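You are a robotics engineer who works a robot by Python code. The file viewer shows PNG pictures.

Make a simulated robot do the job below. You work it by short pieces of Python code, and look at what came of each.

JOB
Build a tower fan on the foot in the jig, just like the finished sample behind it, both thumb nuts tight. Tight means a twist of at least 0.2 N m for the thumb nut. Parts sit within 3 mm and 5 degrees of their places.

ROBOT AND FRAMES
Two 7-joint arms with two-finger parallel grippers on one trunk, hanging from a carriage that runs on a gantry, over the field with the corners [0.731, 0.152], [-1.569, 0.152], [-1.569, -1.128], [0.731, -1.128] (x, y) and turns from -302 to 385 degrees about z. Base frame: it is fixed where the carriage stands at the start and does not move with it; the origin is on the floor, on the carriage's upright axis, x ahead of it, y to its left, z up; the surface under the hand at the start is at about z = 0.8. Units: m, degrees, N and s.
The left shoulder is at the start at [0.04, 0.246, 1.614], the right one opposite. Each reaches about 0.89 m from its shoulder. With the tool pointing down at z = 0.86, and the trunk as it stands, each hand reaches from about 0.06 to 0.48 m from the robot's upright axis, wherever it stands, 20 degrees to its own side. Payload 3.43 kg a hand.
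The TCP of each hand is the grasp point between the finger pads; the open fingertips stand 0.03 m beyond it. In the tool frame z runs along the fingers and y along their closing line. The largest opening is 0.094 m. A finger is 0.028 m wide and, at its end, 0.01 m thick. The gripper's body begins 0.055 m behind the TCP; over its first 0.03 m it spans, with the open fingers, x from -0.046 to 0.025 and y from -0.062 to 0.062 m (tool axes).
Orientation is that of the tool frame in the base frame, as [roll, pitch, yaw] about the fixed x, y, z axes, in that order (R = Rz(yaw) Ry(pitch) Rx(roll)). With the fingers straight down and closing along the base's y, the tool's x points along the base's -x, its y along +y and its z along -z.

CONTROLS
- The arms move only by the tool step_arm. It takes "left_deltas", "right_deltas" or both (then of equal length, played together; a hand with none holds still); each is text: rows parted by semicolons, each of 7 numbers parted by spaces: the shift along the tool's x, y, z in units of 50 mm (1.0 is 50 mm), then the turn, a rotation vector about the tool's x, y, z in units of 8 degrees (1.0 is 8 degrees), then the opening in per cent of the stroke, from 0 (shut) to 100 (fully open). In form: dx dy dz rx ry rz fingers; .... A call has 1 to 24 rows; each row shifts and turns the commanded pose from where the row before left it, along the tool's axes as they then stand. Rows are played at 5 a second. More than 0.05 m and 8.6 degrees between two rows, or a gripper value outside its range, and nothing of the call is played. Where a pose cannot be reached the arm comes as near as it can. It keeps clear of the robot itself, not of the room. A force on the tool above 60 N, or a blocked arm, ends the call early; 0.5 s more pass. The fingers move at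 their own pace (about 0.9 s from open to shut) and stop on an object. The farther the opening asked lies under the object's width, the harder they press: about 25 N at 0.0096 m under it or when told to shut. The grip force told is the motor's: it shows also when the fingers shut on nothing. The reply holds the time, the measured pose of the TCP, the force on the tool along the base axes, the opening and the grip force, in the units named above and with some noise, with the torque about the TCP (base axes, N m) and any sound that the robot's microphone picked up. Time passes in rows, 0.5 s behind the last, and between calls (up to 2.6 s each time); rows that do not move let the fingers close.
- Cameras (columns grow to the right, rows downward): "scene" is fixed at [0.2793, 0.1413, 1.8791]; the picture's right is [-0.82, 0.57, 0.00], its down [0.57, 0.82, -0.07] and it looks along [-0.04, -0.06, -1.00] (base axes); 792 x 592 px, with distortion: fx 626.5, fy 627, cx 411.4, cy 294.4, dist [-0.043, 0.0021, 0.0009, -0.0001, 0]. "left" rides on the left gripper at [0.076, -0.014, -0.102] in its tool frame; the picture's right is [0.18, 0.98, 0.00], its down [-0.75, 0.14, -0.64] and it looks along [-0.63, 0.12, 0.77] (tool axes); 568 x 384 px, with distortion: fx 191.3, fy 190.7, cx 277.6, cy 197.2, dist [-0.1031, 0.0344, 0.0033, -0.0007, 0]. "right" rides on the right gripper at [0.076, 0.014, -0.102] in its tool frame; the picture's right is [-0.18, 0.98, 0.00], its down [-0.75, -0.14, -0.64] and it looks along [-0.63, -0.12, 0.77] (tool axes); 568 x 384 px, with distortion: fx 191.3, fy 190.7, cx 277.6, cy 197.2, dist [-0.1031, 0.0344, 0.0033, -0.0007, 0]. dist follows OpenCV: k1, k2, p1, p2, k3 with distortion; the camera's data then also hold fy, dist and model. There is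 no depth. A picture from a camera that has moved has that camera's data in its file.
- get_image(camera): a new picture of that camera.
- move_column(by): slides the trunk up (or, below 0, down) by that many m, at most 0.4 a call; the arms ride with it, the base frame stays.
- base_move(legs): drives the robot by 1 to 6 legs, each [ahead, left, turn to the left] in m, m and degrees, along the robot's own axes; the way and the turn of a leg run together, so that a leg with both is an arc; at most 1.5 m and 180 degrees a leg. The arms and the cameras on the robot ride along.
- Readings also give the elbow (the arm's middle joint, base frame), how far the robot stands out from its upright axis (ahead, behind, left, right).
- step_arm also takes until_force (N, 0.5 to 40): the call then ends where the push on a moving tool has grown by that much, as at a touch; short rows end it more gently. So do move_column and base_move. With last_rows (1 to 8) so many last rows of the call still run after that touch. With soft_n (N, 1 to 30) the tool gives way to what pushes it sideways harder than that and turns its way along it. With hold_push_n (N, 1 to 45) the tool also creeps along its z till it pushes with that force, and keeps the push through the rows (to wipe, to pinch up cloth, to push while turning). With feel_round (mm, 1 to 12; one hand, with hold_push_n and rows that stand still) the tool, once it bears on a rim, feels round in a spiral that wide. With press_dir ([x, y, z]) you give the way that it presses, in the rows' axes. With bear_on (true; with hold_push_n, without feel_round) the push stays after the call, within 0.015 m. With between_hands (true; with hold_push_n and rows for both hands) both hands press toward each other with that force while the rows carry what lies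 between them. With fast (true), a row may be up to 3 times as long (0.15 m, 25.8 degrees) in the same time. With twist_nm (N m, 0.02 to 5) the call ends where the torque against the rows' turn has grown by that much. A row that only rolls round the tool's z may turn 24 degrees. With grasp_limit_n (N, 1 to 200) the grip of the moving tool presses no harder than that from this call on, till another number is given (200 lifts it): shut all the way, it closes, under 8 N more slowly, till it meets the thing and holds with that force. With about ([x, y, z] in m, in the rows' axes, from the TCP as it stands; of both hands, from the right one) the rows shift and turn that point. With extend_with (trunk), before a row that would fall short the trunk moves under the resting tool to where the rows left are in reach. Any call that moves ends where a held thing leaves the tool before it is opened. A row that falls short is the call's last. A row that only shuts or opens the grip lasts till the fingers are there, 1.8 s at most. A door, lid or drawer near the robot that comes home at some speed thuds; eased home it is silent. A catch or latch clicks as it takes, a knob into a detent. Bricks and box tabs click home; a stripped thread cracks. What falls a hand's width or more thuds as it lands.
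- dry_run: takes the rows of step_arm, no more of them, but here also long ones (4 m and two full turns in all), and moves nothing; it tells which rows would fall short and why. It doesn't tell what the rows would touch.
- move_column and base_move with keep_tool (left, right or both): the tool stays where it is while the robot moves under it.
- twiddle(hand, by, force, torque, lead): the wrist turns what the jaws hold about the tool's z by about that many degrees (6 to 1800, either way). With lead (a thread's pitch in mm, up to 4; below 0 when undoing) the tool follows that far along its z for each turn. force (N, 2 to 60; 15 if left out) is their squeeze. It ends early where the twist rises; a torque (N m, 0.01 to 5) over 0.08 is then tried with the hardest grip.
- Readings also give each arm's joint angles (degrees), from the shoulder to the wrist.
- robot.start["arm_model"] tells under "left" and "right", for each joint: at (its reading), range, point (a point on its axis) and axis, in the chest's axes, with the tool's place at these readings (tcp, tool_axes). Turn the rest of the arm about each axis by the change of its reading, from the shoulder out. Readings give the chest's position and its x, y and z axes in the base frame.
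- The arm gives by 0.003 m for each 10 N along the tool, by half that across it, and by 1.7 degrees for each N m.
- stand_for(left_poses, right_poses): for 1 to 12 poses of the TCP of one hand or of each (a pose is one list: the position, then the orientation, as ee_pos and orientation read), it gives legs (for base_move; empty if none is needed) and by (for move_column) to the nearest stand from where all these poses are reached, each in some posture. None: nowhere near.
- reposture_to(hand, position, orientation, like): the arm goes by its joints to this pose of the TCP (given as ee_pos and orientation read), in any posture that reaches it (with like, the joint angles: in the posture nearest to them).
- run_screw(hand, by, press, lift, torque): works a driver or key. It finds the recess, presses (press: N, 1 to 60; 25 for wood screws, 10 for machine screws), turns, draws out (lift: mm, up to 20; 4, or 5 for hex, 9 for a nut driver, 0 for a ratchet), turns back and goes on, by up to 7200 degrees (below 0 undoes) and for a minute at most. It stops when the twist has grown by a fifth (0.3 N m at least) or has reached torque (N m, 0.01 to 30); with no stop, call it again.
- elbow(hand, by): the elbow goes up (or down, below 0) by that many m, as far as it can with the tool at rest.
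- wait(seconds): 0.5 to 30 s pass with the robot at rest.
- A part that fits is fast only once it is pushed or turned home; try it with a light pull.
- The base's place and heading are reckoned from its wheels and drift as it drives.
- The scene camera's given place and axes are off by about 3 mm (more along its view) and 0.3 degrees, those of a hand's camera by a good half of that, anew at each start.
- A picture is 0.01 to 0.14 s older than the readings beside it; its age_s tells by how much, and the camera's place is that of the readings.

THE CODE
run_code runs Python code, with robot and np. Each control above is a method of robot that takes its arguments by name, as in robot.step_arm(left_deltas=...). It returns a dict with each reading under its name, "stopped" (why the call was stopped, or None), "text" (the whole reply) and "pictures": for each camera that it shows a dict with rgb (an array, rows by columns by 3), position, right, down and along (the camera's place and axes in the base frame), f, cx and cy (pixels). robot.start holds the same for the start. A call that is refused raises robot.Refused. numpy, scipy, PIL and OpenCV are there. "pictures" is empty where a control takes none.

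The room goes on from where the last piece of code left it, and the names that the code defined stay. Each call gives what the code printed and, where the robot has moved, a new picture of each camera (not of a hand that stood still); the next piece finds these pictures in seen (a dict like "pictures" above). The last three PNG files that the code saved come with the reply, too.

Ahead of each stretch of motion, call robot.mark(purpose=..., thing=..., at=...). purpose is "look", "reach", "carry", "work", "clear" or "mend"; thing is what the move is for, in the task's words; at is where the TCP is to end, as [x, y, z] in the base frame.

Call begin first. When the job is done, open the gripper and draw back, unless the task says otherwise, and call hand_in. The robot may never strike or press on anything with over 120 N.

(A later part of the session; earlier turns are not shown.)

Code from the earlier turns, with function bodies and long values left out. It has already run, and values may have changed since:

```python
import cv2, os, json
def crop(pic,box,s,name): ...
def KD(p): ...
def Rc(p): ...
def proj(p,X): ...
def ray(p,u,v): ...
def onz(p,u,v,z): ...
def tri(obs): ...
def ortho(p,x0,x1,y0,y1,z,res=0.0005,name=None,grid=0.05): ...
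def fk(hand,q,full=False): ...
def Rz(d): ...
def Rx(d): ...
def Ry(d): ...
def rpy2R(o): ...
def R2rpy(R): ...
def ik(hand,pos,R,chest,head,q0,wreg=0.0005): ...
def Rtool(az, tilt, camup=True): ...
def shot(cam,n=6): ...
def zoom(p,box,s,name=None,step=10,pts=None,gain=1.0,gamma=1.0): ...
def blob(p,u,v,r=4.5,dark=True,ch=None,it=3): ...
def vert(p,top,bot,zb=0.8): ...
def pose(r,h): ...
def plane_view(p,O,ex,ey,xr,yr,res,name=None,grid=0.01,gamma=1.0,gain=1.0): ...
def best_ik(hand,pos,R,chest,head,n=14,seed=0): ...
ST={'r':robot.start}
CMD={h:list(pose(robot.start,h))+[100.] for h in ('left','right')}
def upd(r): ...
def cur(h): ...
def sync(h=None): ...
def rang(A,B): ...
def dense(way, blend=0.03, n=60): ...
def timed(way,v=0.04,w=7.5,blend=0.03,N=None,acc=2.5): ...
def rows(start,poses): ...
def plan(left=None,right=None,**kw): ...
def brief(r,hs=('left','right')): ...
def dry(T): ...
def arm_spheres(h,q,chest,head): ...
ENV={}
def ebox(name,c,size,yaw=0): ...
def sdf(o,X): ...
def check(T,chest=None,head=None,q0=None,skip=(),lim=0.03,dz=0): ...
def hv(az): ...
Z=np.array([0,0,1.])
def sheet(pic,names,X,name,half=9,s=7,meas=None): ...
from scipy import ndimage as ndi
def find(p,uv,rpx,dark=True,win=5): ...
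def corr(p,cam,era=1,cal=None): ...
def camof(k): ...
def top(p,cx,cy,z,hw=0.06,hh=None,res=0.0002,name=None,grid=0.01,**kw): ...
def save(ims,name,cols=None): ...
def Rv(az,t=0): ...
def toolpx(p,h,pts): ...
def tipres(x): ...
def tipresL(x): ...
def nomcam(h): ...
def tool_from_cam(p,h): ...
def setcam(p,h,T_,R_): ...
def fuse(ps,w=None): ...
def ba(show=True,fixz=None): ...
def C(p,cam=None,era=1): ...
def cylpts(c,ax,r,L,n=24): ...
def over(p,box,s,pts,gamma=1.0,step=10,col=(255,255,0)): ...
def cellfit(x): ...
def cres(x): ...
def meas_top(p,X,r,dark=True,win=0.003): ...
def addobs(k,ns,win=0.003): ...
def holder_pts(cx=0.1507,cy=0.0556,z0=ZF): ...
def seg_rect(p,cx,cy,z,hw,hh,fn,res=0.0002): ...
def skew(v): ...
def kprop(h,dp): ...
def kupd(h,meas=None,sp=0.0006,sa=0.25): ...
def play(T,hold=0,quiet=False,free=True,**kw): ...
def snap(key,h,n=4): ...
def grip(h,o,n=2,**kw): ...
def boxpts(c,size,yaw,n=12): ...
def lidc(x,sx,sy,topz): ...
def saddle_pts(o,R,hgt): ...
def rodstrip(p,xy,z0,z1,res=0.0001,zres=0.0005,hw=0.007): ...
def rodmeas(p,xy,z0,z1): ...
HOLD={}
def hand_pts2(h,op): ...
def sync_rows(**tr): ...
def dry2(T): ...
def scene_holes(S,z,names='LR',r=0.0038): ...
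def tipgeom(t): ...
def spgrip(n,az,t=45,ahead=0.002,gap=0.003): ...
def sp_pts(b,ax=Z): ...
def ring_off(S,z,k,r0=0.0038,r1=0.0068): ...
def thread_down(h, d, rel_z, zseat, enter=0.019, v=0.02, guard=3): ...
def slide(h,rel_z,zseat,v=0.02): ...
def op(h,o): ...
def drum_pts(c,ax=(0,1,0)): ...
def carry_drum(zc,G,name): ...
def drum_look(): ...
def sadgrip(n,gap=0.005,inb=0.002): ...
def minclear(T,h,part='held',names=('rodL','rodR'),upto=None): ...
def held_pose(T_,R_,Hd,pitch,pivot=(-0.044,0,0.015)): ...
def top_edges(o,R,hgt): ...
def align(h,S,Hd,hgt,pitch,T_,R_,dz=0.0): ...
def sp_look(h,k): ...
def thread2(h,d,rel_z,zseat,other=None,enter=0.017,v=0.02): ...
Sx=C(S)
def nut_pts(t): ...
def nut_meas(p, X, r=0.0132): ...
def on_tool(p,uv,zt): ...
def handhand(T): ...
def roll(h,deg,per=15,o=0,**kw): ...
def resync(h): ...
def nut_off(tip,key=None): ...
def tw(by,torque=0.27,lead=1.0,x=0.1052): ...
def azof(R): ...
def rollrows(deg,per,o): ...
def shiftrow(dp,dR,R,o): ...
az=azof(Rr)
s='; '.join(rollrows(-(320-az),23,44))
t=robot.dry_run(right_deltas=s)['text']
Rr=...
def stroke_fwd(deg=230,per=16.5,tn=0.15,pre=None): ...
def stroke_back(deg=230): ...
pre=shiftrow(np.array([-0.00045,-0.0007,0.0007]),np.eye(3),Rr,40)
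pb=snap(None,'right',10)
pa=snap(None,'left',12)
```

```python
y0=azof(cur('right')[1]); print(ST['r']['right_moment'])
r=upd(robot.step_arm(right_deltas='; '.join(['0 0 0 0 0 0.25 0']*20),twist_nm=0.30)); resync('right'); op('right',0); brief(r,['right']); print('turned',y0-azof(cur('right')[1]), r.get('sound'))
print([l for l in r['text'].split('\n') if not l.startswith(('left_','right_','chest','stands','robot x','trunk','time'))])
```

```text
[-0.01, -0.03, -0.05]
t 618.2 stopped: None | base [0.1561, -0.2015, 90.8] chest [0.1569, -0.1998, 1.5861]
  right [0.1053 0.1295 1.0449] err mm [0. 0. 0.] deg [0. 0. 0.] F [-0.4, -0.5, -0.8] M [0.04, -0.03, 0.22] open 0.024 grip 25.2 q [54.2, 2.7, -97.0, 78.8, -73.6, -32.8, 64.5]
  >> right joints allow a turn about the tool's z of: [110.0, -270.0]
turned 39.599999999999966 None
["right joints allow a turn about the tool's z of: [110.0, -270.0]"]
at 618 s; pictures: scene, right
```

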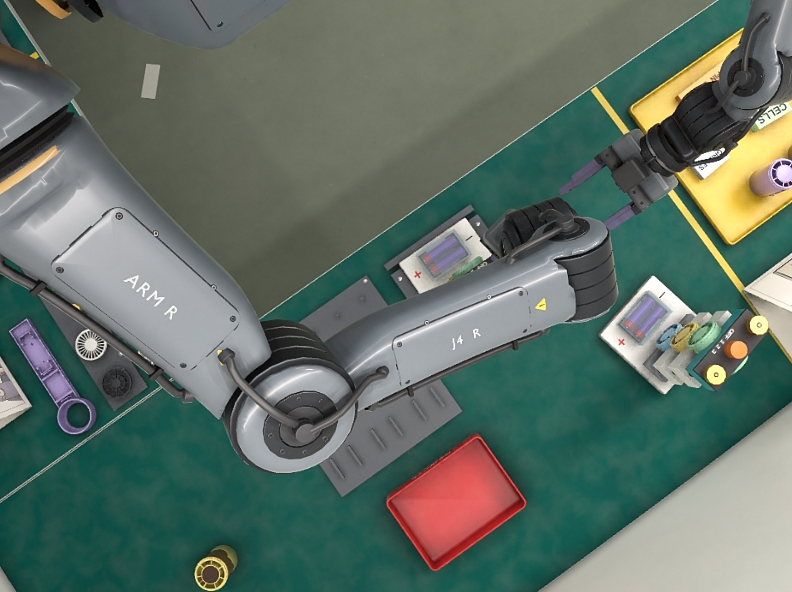

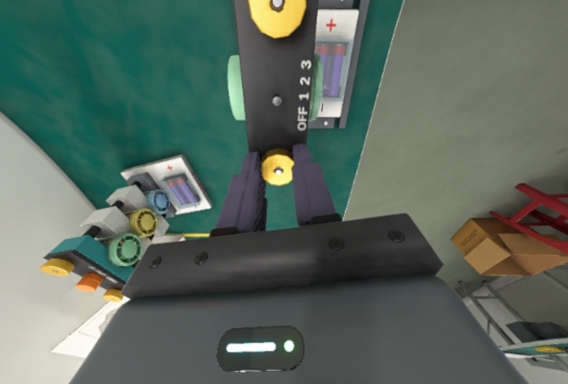

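```python
pb0=snap('T0','right',6)
y0=azof(cur('right')[1])
r=upd(robot.step_arm(right_deltas='; '.join(['0 0 0 0 0 0.375 0']*14),twist_nm=0.16)); resync('right'); op('right',0); brief(r,['right']); print('turned',y0-azof(cur('right')[1]))
print([l for l in r['text'].split('\n') if not l.startswith(('left_','right_','chest','stands','robot x','trunk','time'))])
pb=snap('T1','right',6)
print({k:v for k,v in pb['reply'].items() if 'moment' in k})
save([zoom(p,(250,140,310,195),12) for p in (pb0,pb)],'a.png',2)
```

```text
t 621.9 stopped: stopped in row 9 (right hand): the torque grew by the amount asked; the commanded pose is now the measured one | base [0.1561, -0.2015, 90.8] chest [0.1558, -0.2011, 1.5854]
  right [0.1053 0.1294 1.0449] err mm [0. 0. 0.] deg [0. 0. 0.] F [-0.1, 0.5, -0.5] M [0.01, 0.02, -0.08] open 0.024 grip 25.5 q [53.5, 2.8, -95.9, 78.8, -74.3, -34.0, 87.2]
  >> right joints allow a turn about the tool's z of: [90.0, -290.0] | stopped in row 9 (right hand): the torque grew by the amount asked; the commanded pose is now the measured one
turned -336.8
["right joints allow a turn about the tool's z of: [90.0, -290.0]", 'stopped in row 9 (right hand): the torque grew by the amount asked; the commanded pose is now the measured one']
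{}
at 622 s; pictures: scene, right, a.png
```

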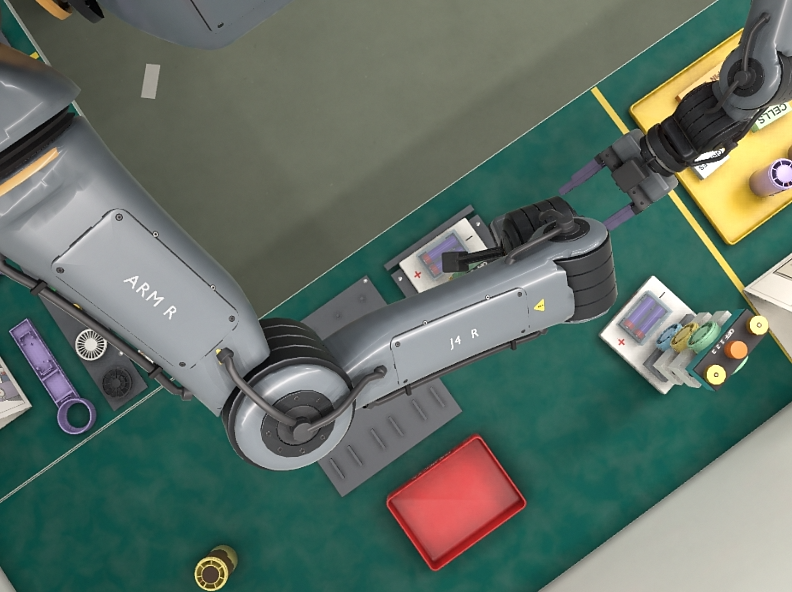

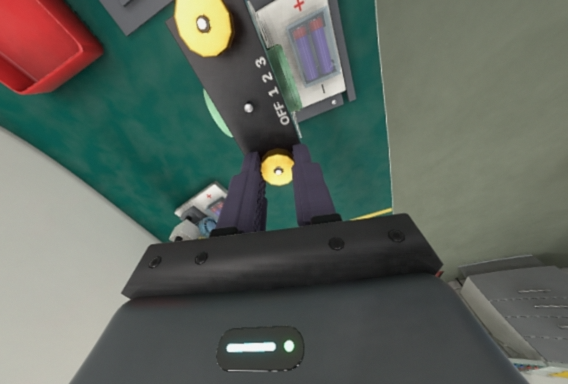

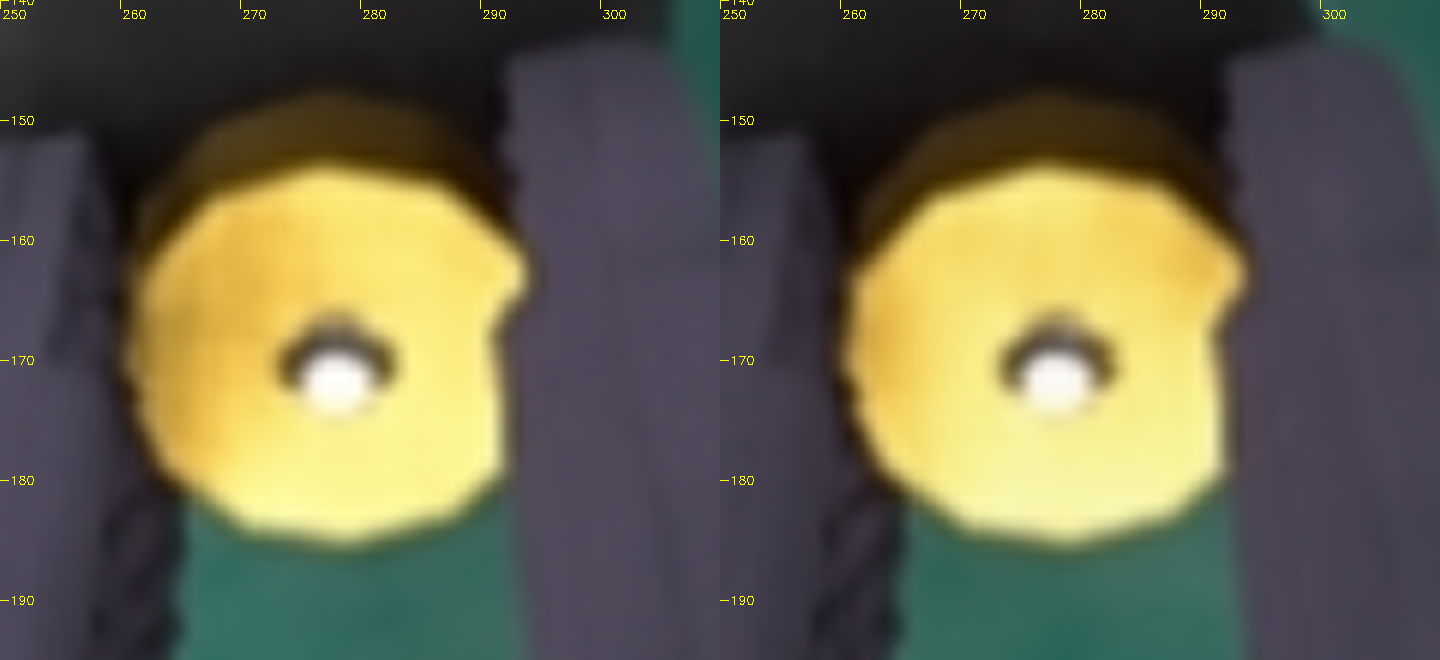

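```python
HOLD.pop('right',None); ebox('nutL',(0.1053,0.1300,1.0185),(0.027,0.027,0.015))
pr,Rr=CMD['right'][:2]; op('right',50)
RNr=Rv(195,0); GNr=np.array([0.1975,0.1298,1.0447])
wr=[(pr+np.array([0.02,0,0.003]),Rv(180,0),50),(GNr+np.array([-0.02,0,0.003]),Rv(185,0),50),(GNr,RNr,44)]
tr=[(pr,Rr,50)]*2+plan(right=wr,v=0.018,w=6,blend=0.01)['right']
check({'right':plan(right=wr,v=0.005,w=2,blend=0.01)['right']},lim=0.02)
op('right',0); T={'right':tr}
if dry2(T):
    robot.mark(purpose='reach',thing='first thumb nut',at=[float(x) for x in GNr])
    play(T)
    pb=snap('T2','right',10); Tr,Rr=pb['tcp']
    c,d,_,_=nut_meas(C(pb),np.array([0.1973,0.1298,1.0255])); print(c,d,'tool',np.round(Rr.T@(c-Tr)*1000,2))
    save([top(C(pb),0.1973,0.13,1.0255,0.02,res=0.00007,grid=0.002)],'a.png')
```

```text
right 23 rows, ik err mm 0.0 q end [58, 18, -102, 93, -69, -32, 59] near: ['finger-pan 4mm@22', 'finger-nutR 4mm@22', 'finger-nutL 7mm@0', 'finger-cap 10mm@22', 'finger-rodR 16mm@20', 'finger-rodL 19mm@3', 'finger-spindle 20mm@15', 'finger-drum3 20mm@22']
11 rows, dry: every row is in reach
t 625.3 stopped: None | base [0.1561, -0.2015, 90.8] chest [0.1557, -0.2011, 1.5854]
  right [0.1965 0.1315 1.0442] err mm [-1.   1.7 -0.5] deg [0.1  0.03 0.3 ] F [0.3, -0.6, 0.6] M [0.0, 0.0, -0.02] open 0.0419 grip 0.0 q [57.3, 17.5, -101.3, 93.0, -69.4, -32.2, 58.1]
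  >> right joints allow a turn about the tool's z of: [120.0, -250.0]
[0.197  0.1298 1.0255] 0.026357256313933732 tool [-0.15  1.47 18.72]
at 625 s; pictures: scene, right, a.png
```

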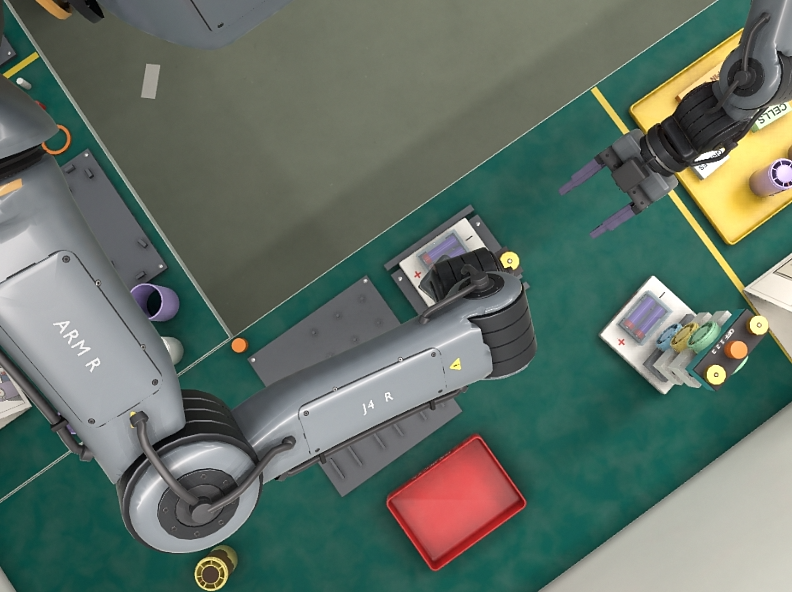

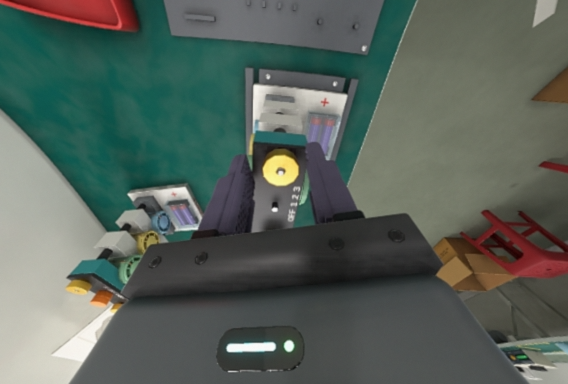

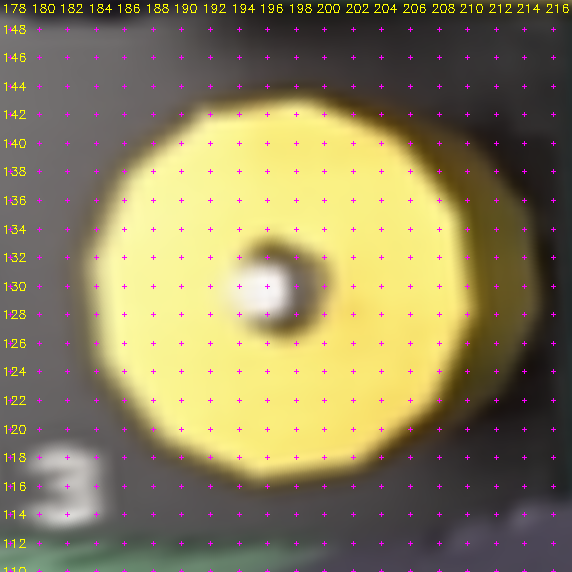

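```python
robot.mark(purpose='work',thing='first thumb nut',at=[0.197,0.1298,1.0445])
r=upd(robot.step_arm(right_deltas='; '.join(['0 0.024 0 0 0 -0.95 44']+['0 0 0 0 0 0 0']*3))); resync('right'); op('right',0); brief(r,['right'])
y0=azof(cur('right')[1]); pb0=snap('T3','right',6)
r=upd(robot.step_arm(right_deltas='; '.join(['0 0 0 0 0 0.25 0']*20),twist_nm=0.36)); resync('right'); op('right',0); brief(r,['right']); print('turned',(y0-azof(cur('right')[1]))%360)
print([l for l in r['text'].split('\n') if not l.startswith(('left_','right_','chest','stands','robot x','trunk','time'))])
pb=snap('T4','right',6)
save([zoom(p,(250,140,310,195),12) for p in (pb0,pb)],'a.png',2)
```

```text
t 626.8 stopped: None | base [0.1561, -0.2015, 90.8] chest [0.156, -0.2003, 1.5864]
  right [0.1979 0.1305 1.0446] err mm [0. 0. 0.] deg [0. 0. 0.] F [1.0, -0.8, -0.2] M [0.03, -0.01, 0.07] open 0.0252 grip 25.0 q [58.9, 17.2, -103.7, 93.4, -68.1, -31.1, 51.8]
  >> left_mean force: [0.06, 0.18, 0.31] | right_mean force: [0.77, 0.13, 0.42] | right joints allow a turn about the tool's z of: [130.0, -250.0]
t 631.5 stopped: None | base [0.1561, -0.2015, 90.8] chest [0.1558, -0.2003, 1.5863]
  right [0.1979 0.13   1.0442] err mm [0. 0. 0.] deg [0. 0. 0.] F [-0.3, -0.5, 0.8] M [-0.01, -0.03, 0.39] open 0.0245 grip 25.0 q [53.0, 18.4, -95.5, 92.3, -72.7, -35.4, 87.3]
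  >> right joints allow a turn about the tool's z of: [90.0, -290.0]
turned 39.19999999999999
["right joints allow a turn about the tool's z of: [90.0, -290.0]"]
at 632 s; pictures: scene, right, a.png
```

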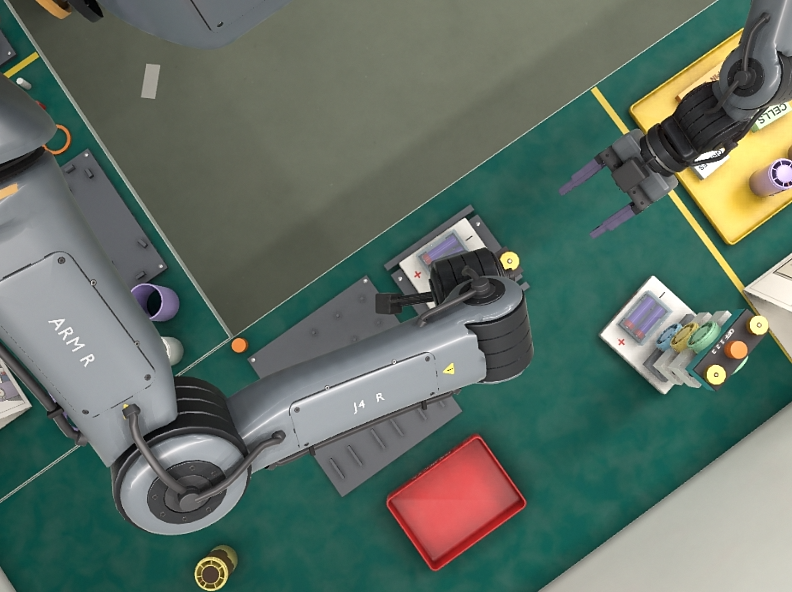

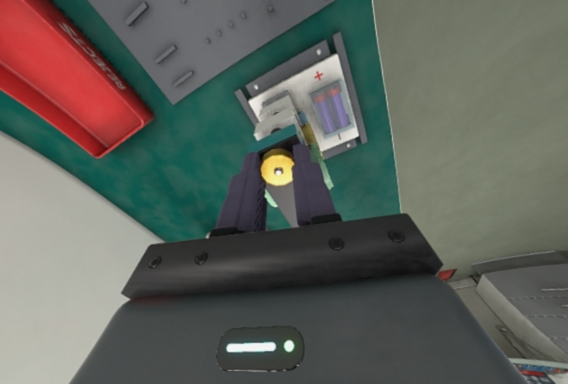

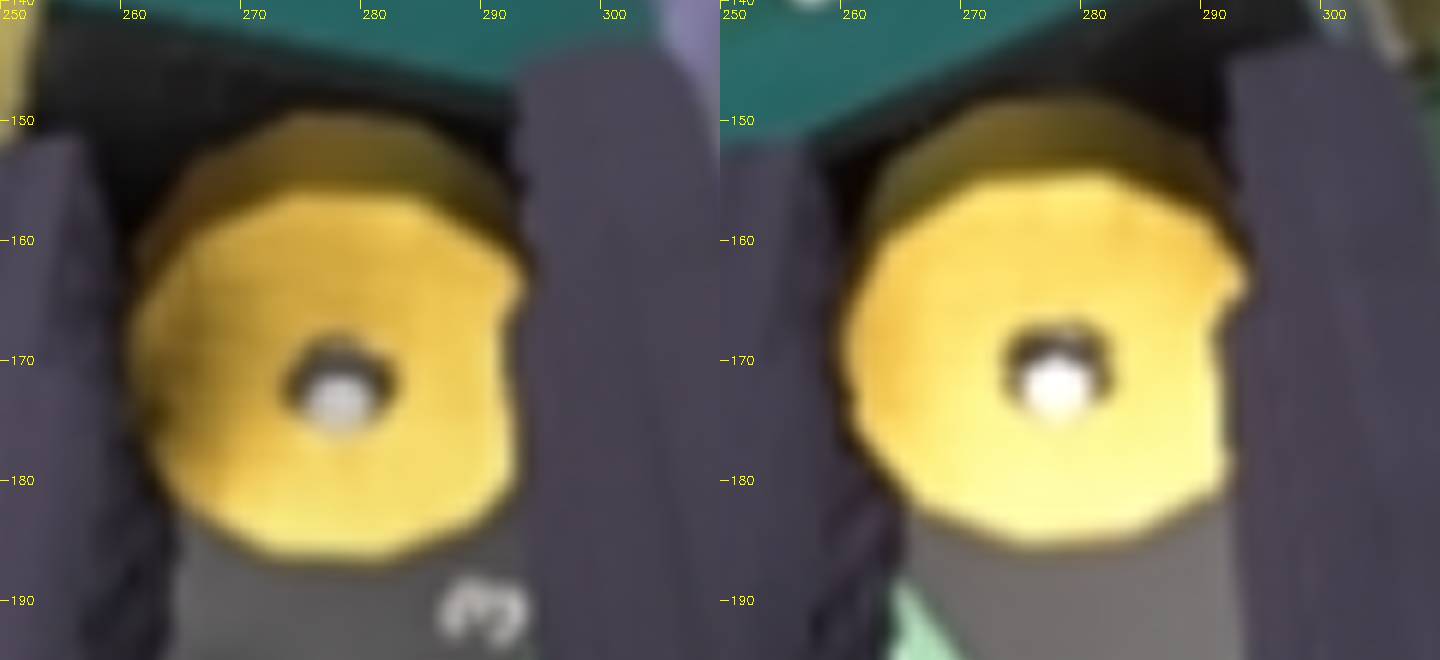

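```python
pr,Rr=CMD['right'][:2]
KN=np.array([0.5211,-0.0211,0.816]); ebox('knob',(0.5211,-0.0211,0.808),(0.024,0.024,0.016))
RK=Rv(225,0); GK=KN*[1,1,0]+Z*(0.804+0.0297); preK=GK+Z*0.026
op('right',42)
wr=[(pr+np.array([0.003,0,0.035]),Rr,42),((0.34,0.075,1.06),Rv(195,0),42),((0.515,-0.018,0.93),RK,42),(preK,RK,42)]
br=[0.02,0.06,0.04]
tr=[(pr,Rr,42)]*2+plan(right=wr,v=0.035,blend=br)['right']
check({'right':plan(right=wr+[(GK,RK,42)],v=0.012,blend=br+[0.005])['right']},lim=0.03)
op('right',0)
T={'right':tr}
def knob_pts(t,h=0.016,r=0.012): return cylpts(t-Z*h/2,Z,r,h,24)
if dry2(T):
    robot.mark(purpose='reach',thing='orange knob',at=[float(x) for x in GK])
    play(T)
    pb=snap('K0','right',8); Tr,Rr=pb['tcp']; S=shot('scene',8)
    save([over(C(pb),(220,100,340,220),6,knob_pts(KN)),top(C(S),0.151,0.13,1.0255,0.075,0.045)],'a.png',2)
```

```text
right 45 rows, ik err mm 0.0 q end [34, 47, -122, 76, -10, -20, -19] near: ['finger-plate -1mm@44', 'finger-nutR 3mm@1', 'finger-knob 3mm@42', 'finger-table 4mm@44', 'finger-pan 7mm@0', 'finger-cap 13mm@0', 'finger-rodR 15mm@1', 'finger-drum3 23mm@0', 'finger-spindle 28mm@0']
18 rows, dry: every row is in reach
t 636.4 stopped: None | base [0.1561, -0.2015, 90.8] chest [0.1558, -0.2004, 1.5859]
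  right [ 0.5189 -0.026   0.8597] err mm [-2.2 -4.9  0. ] deg [ 0.35  0.07 -0.5 ] F [-0.4, 0.3, 0.3] M [0.02, 0.01, 0.03] open 0.0393 grip 0.1 q [36.7, 50.7, -122.1, 83.0, -10.8, -23.8, -19.3]
  >> right joints allow a turn about the tool's z of: [330.0, -160.0]
at 636 s; pictures: scene, right, a.png
```

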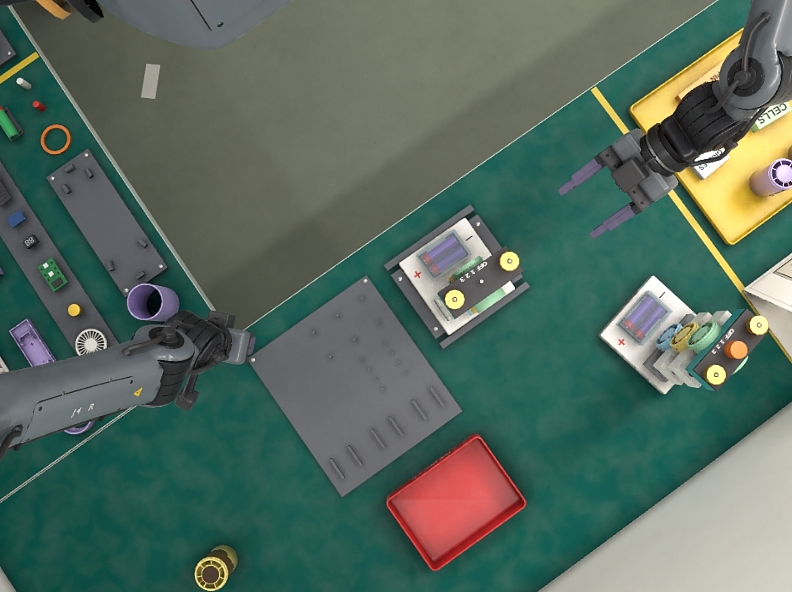

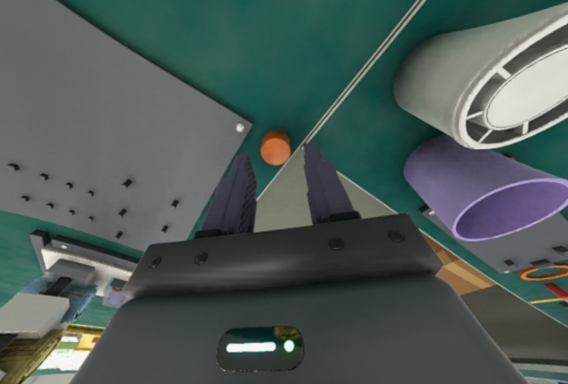

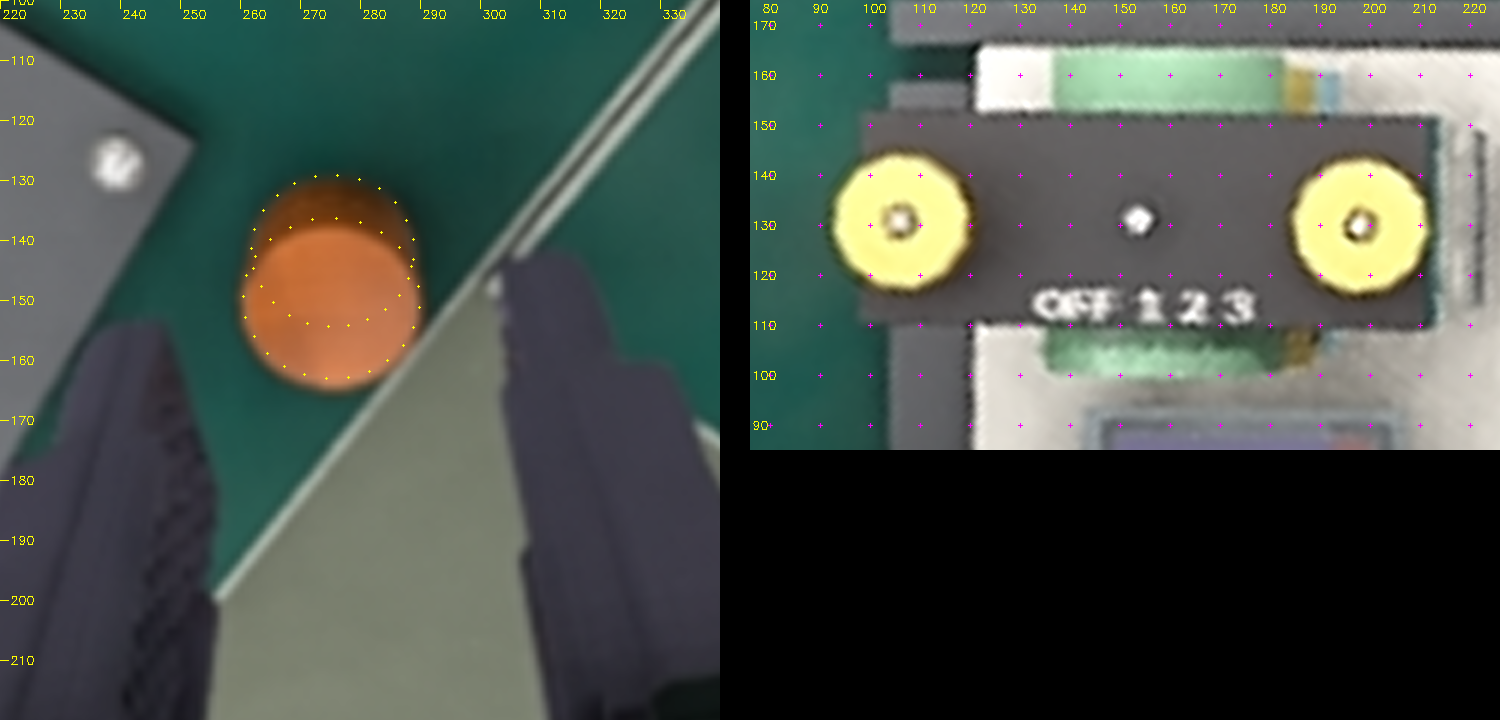

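```python
def knob_meas(p,X):
    res=0.0001; hw=0.02; xs=np.arange(-hw,hw,res); A,B=np.meshgrid(xs,xs)
    uv=proj(p,np.c_[X[0]+A.ravel(),X[1]+B.ravel(),np.full(A.size,X[2])]).astype(np.float32)
    im=cv2.remap(p['rgbf'].astype(np.float32),uv[:,0].reshape(A.shape),uv[:,1].reshape(A.shape),cv2.INTER_CUBIC)
    g=im[...,0]*((im[...,0]-im[...,2])>35); hi=np.percentile(g[np.hypot(A,B)<0.008],30)
    m=g>0.78*hi; lab,n=ndi.label(m); m=ndi.binary_fill_holes(lab==np.argmax(np.bincount(lab[m])))
    return np.array([X[0]+A[m].mean(),X[1]+B[m].mean(),X[2]]),2*np.sqrt(m.sum()/np.pi)*res
for z in (0.816,0.818,0.820,0.822):
    a=knob_meas(C(pb),KN*[1,1,0]+Z*z); b=knob_meas(Sx,KN*[1,1,0]+Z*z); print(z,a[0].round(4),round(a[1]*1000,1),'scene',b[0].round(4),round(b[1]*1000,1))
print(Tr)
save([over(C(pb),(245,115,305,175),12,knob_pts(np.array([0.5207,-0.0207,0.819]),0.019))],'a.png')
```

```text
0.816 [ 0.5201 -0.0218  0.816 ] 23.7 scene [ 0.5213 -0.0211  0.816 ] 23.1
0.818 [ 0.521  -0.0213  0.818 ] 23.3 scene [ 0.5208 -0.0208  0.818 ] 23.0
0.82 [ 0.5218 -0.0208  0.82  ] 23.0 scene [ 0.5204 -0.0205  0.82  ] 23.0
0.822 [ 0.5227 -0.0202  0.822 ] 22.7 scene [ 0.5199 -0.0201  0.822 ] 22.9
[ 0.5189 -0.0257  0.8598]
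at 636 s; pictures: a.png
```

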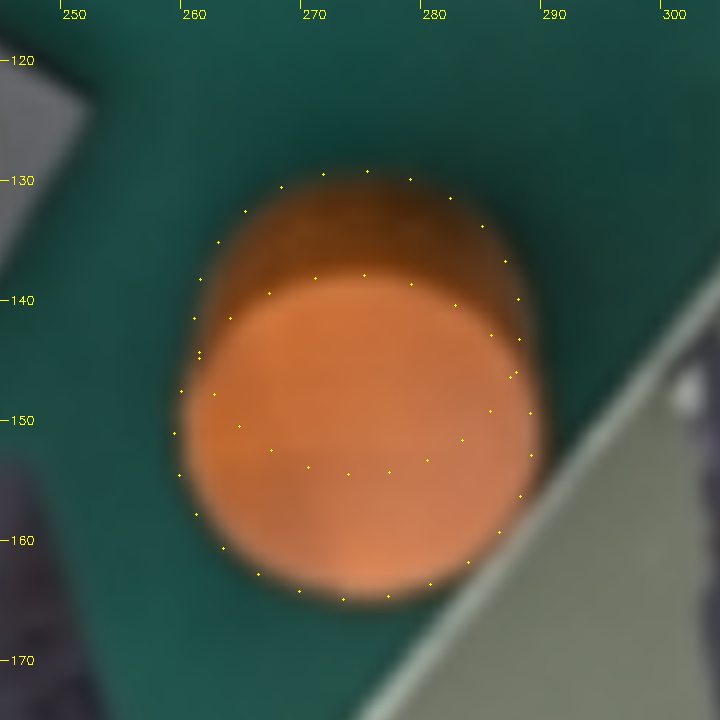

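```python
KN=np.array([0.521,-0.021,0.818]); ebox('knob',(0.521,-0.021,0.809),(0.024,0.024,0.018))
tgt=np.array([KN[0],KN[1],0.8375])
p0=CMD['right'][0]+(tgt-Tr)*[0.6,0.5,1]
play(plan(right=[(p0,RK,42)],v=0.007))
pb=snap('K1','right',8); Tr,Rr=pb['tcp']
a=knob_meas(C(pb),KN); kt=Rr.T@(a[0]-Tr); print(a,np.round(kt*1000,2))
save([over(C(pb),(230,120,330,210),7,knob_pts(KN,0.018))],'a.png')
```

```text
t 638.1 stopped: None | base [0.1561, -0.2015, 90.8] chest [0.1559, -0.2003, 1.5859]
  right [ 0.5207 -0.0231  0.8371] err mm [ 0.4  0.1 -0.3] deg [0.35 0.21 0.  ] F [0.4, -0.3, -0.3] M [-0.01, -0.02, 0.01] open 0.0393 grip 0.0 q [34.5, 47.3, -121.6, 76.7, -9.8, -21.0, -19.4]
  >> right joints allow a turn about the tool's z of: [340.0, -170.0]
(array([ 0.5213, -0.0218,  0.818 ]), np.float64(0.023517977341449982)) [ 1.29 -0.06 19.12]
at 638 s; pictures: scene, right, a.png
```

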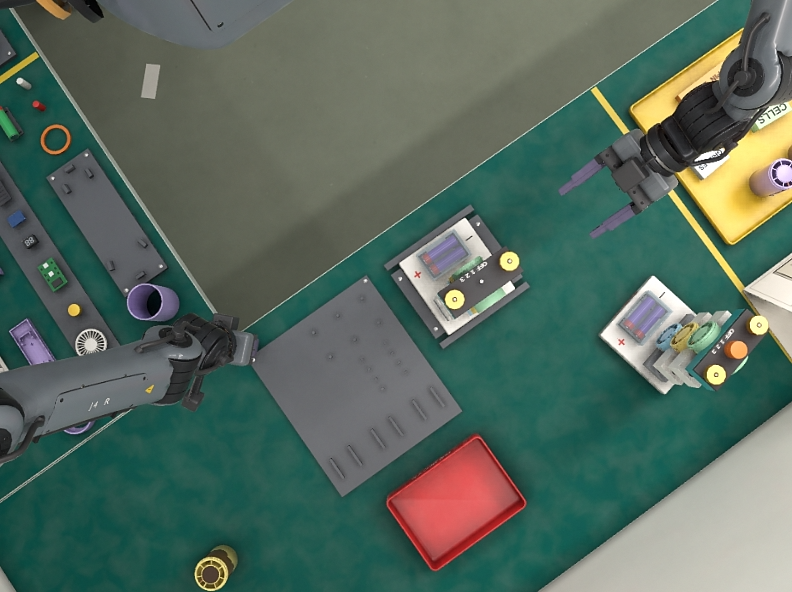

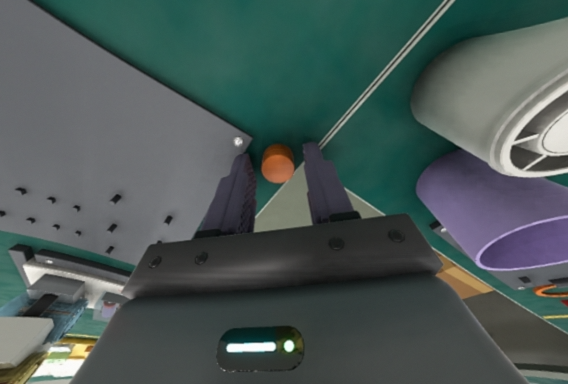

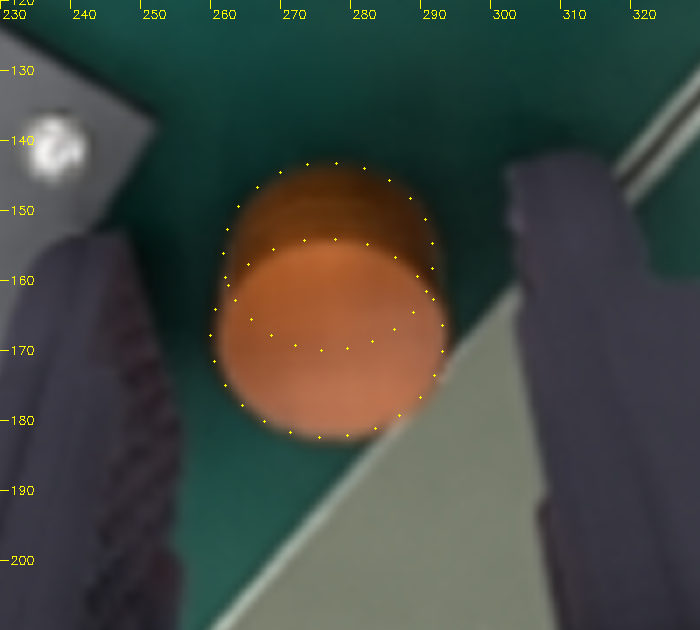

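```python
p0=CMD['right'][0]+Rr@np.array([0.0008,0,0]); R0=CMD['right'][1]
play({'right':[(p0,R0,36)]+[(p0,R0,0)]*4},free=False)
pb=snap('K2','right',8); Tr,Rr=pb['tcp']
save([over(C(pb),(245,130,315,195),10,knob_pts(Tr+Rr@np.array([0,0,0.0191]),0.018))],'a.png')
ENV.pop('knob',None); HOLD['right']=(cylpts(np.array([0,0,0.0281]),Z,0.012,0.018,16),24)
RKt=Rv(270,0); hovK=np.array([0.1516,0.1305,1.019+0.005+0.0371])
pr,Rr0=CMD['right'][:2]
wr=[(pr+np.array([-0.005,0.003,0.07]),Rr0,0),((0.36,0.065,1.09),Rv(250,0),0),(hovK+np.array([0.012,-0.004,0.035]),RKt,0),(hovK,RKt,0)]
br=[0.04,0.08,0.018]
T=plan(right=wr,v=0.035,w=8,blend=br)
res=check({'right':plan(right=wr,v=0.01,w=3,blend=br)['right']},lim=0.03); ok=dry2(T)
```

```text
t 639.8 stopped: None | base [0.1561, -0.2015, 90.8] chest [0.1559, -0.2003, 1.5859]
  right [ 0.5201 -0.0213  0.8367] err mm [-0.9  1.2 -0.5] deg [0.26 0.18 0.01] F [0.2, 0.0, 0.0] M [0.02, -0.01, 0.0] open 0.0227 grip 25.0 q [34.5, 47.2, -121.6, 76.5, -9.9, -20.8, -19.5]
  >> left_mean force: [-0.15, -0.02, -0.06] | right_mean force: [-0.13, -0.21, -0.35] | right joints allow a turn about the tool's z of: [340.0, -170.0]
right 58 rows, ik err mm 0.0 q end [65, 9, -109, 91, -68, -25, -8] near: ['held-table 3mm@0', 'finger-plate 6mm@0', 'held-spindle 7mm@57', 'finger-table 10mm@0', 'finger-nutR 12mm@57', 'finger-nutL 13mm@57', 'finger-spindle 13mm@57', 'held-pan 13mm@57', 'held-plate 14mm@0', 'held-nutR 19mm@55', 'held-cap 19mm@57', 'finger-pan 20mm@57', 'held-nutL 21mm@57', 'finger-rodR 21mm@56', 'finger-rodL 22mm@57', 'finger-cap 26mm@57', 'held-rodR 28mm@55', 'held-drum3 29mm@57']
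18 rows, dry: every row is in reach
at 640 s; pictures: scene, right, a.png
```

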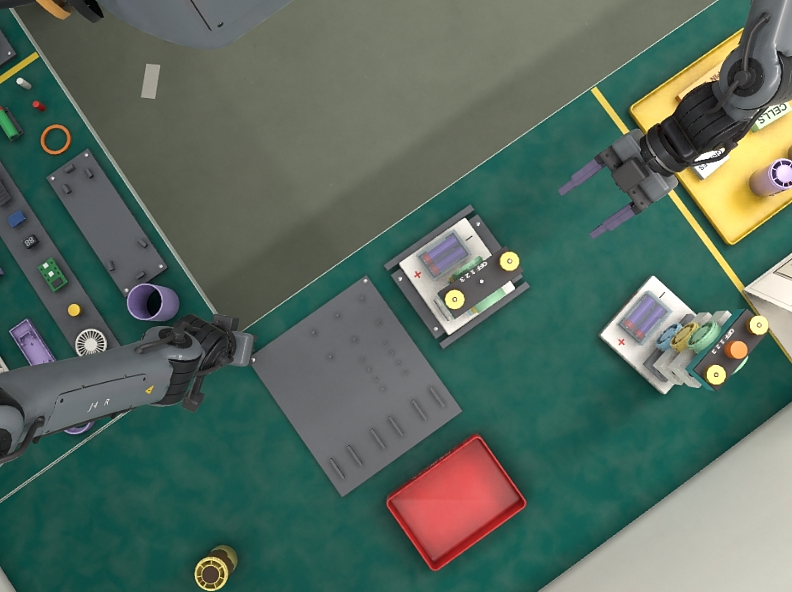

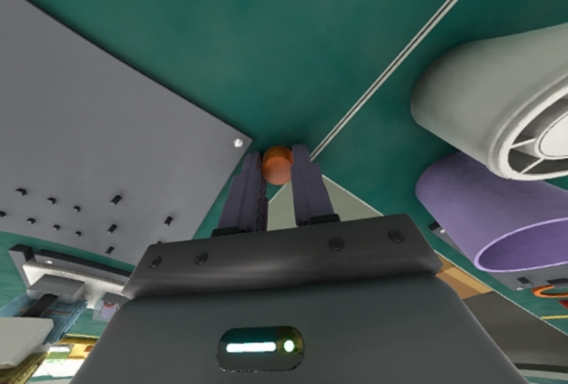

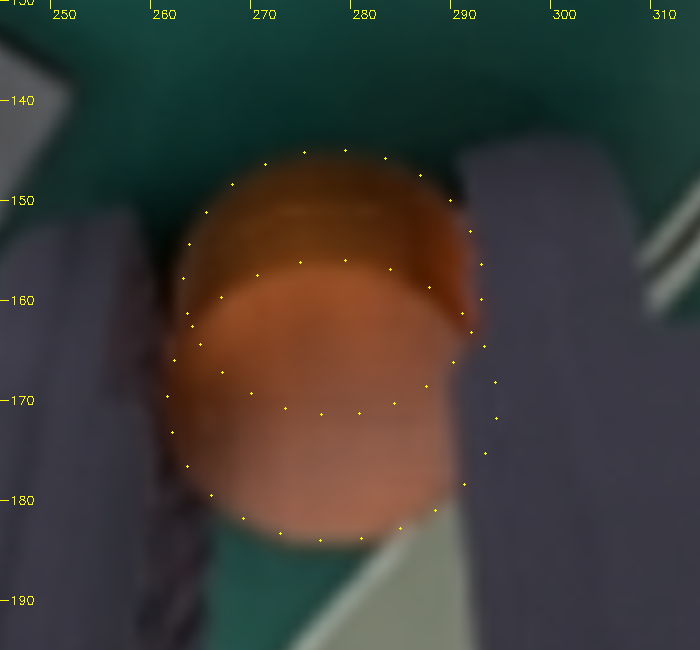

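```python
hovK=hovK+Z*0.0015
wr=[(pr+np.array([-0.005,0.003,0.07]),Rr0,0),((0.36,0.065,1.09),Rv(250,0),0),(hovK+np.array([0.012,-0.004,0.035]),RKt,0),(hovK,RKt,0)]
T=plan(right=wr,v=0.035,w=8,blend=br)
robot.mark(purpose='carry',thing='orange knob',at=[0.1516,0.1305,1.049])
play(T)
def knob_look():
    pb=snap(None,'right',10); Tr,Rr=pb['tcp']; Cb=C(pb); pa=snap(None,'left',12)
    kb=Tr+Rr@np.array([-0.0002,0,0.0371]); print('knob bottom',kb.round(4),'tilt',np.degrees(np.arcsin(Rr[:2,2])).round(2))
    save([top(Cb,0.105,0.13,1.028,0.015,0.015,res=0.00006,grid=0.002),top(Cb,0.197,0.13,1.028,0.015,0.015,res=0.00006,grid=0.002),plane_view(C(pa),(0.1515,0,0),(0,1,0),(0,0,1),(0.10,0.16),(0.995,1.04),0.0001,None,0.005),over(Cb,(245,130,315,195),7,knob_pts(Tr+Rr@np.array([0,0,0.0191]),0.018))],'a.png',2)
    return pb,kb
pb,kb=knob_look()
```

```text
t 643.9 stopped: None | base [0.1561, -0.2015, 90.8] chest [0.1555, -0.2004, 1.5857]
  right [0.1518 0.1321 1.062 ] err mm [ 0.2  1.6 -0.6] deg [ 0.4 -0.  -0.3] F [-0.3, 0.9, 0.4] M [-0.02, -0.01, 0.05] open 0.0227 grip 25.1 q [63.9, 8.9, -107.2, 91.0, -68.8, -26.5, -7.8]
  >> right joints allow a turn about the tool's z of: [190.0, -190.0]
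knob bottom [0.1517 0.132  1.0251] tilt [0.01 0.3 ]
at 644 s; pictures: scene, right, a.png
```

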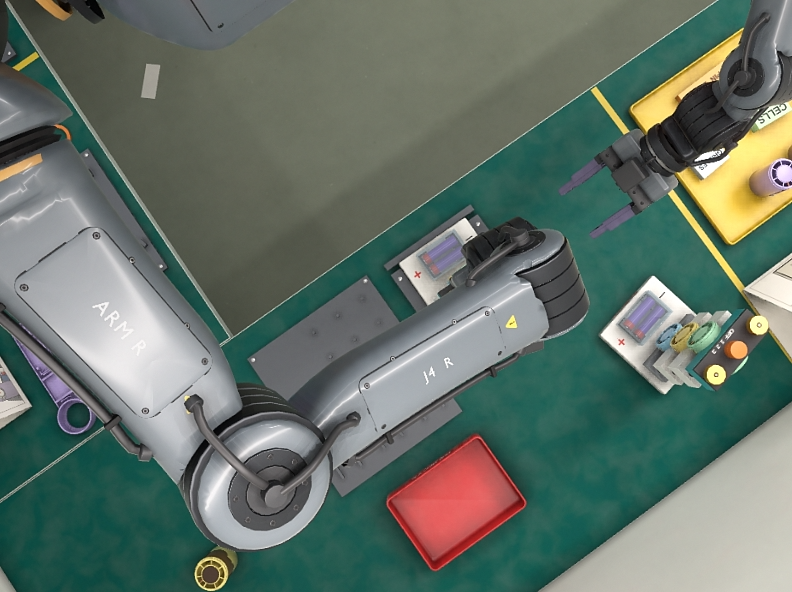

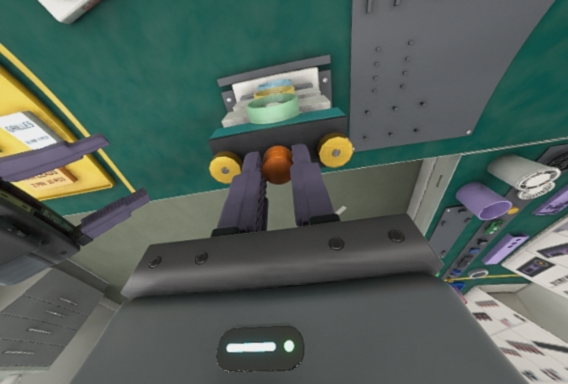

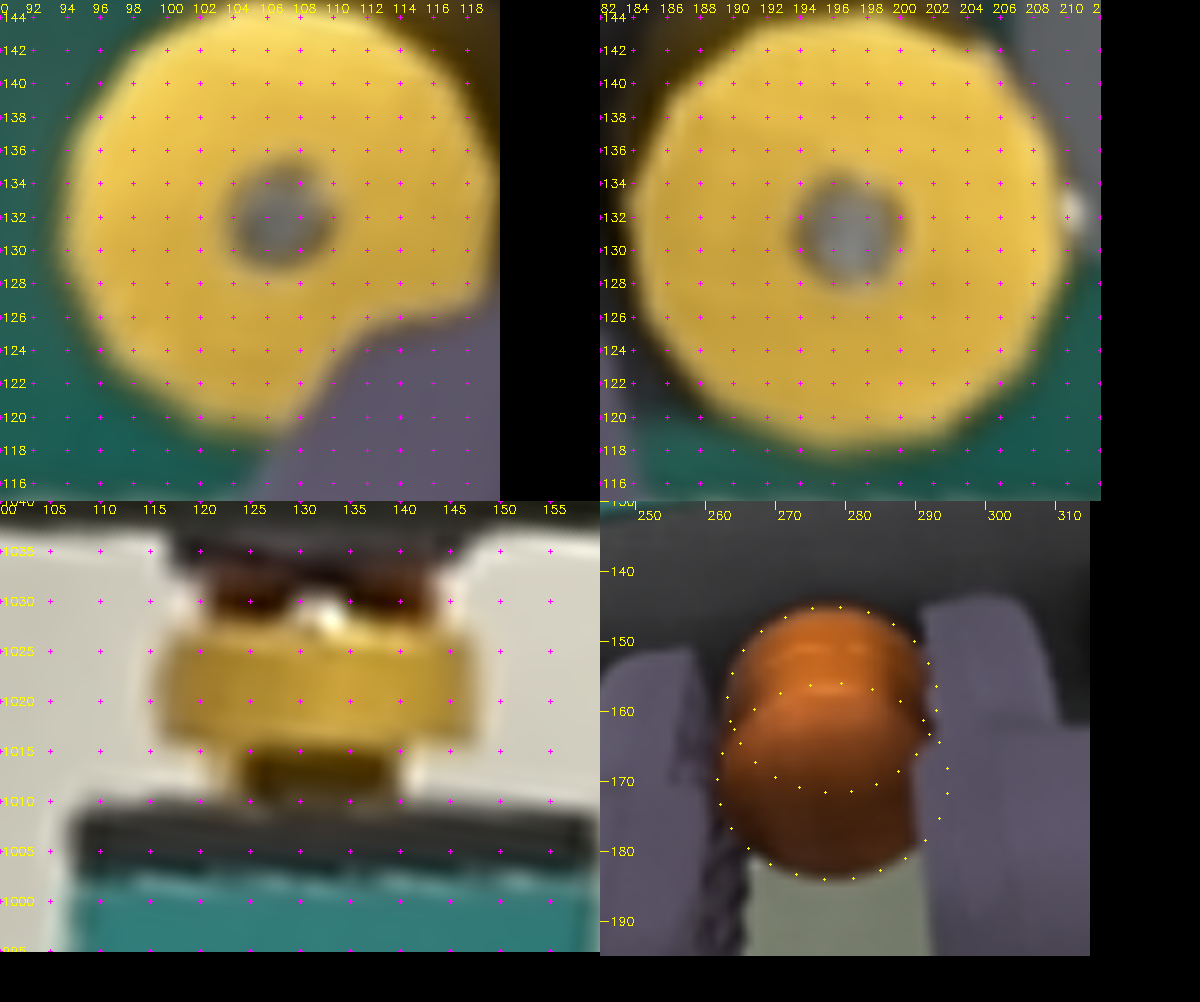

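```python
p0=CMD['right'][0]+np.array([0.00015,-0.0008,0]); R_=CMD['right'][1]
r=play(plan(right=[(p0-Z*0.0008,R_,0),(p0-Z*0.017,R_,0)],v=0.0025,blend=0.0005),until_force=3,free=False)
print([l for l in r['text'].split('\n') if not l.startswith(('left_','right_','chest','stands','robot x','trunk','time'))])
pb,kb=knob_look()
```

```text
t 645.7 stopped: stopped in row 6 (right hand): the force on the tool changed by as much as was asked; the commanded pose now lies on the row's line, as far along as the tool got | base [0.1561, -0.2015, 90.8] chest [0.1555, -0.2004, 1.5856]
  right [0.1518 0.1323 1.0539] err mm [-0.1  1.3  0. ] deg [ 0.34  0.13 -0.19] F [0.4, -0.3, 0.9] M [-0.01, 0.03, -0.01] open 0.0227 grip 25.0 q [63.2, 8.7, -107.7, 89.7, -67.7, -26.8, -9.0]
  >> right joints allow a turn about the tool's z of: [190.0, -190.0] | stopped in row 6 (right hand): the force on the tool changed by as much as was asked; the commanded pose now lies on the row's line, as far along as the tool got
["right joints allow a turn about the tool's z of: [190.0, -190.0]", "stopped in row 6 (right hand): the force on the tool changed by as much as was asked; the commanded pose now lies on the row's line, as far along as the tool got"]
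knob bottom [0.1517 0.1319 1.0169] tilt [-0.06  0.3 ]
at 647 s; pictures: scene, right, a.png
```

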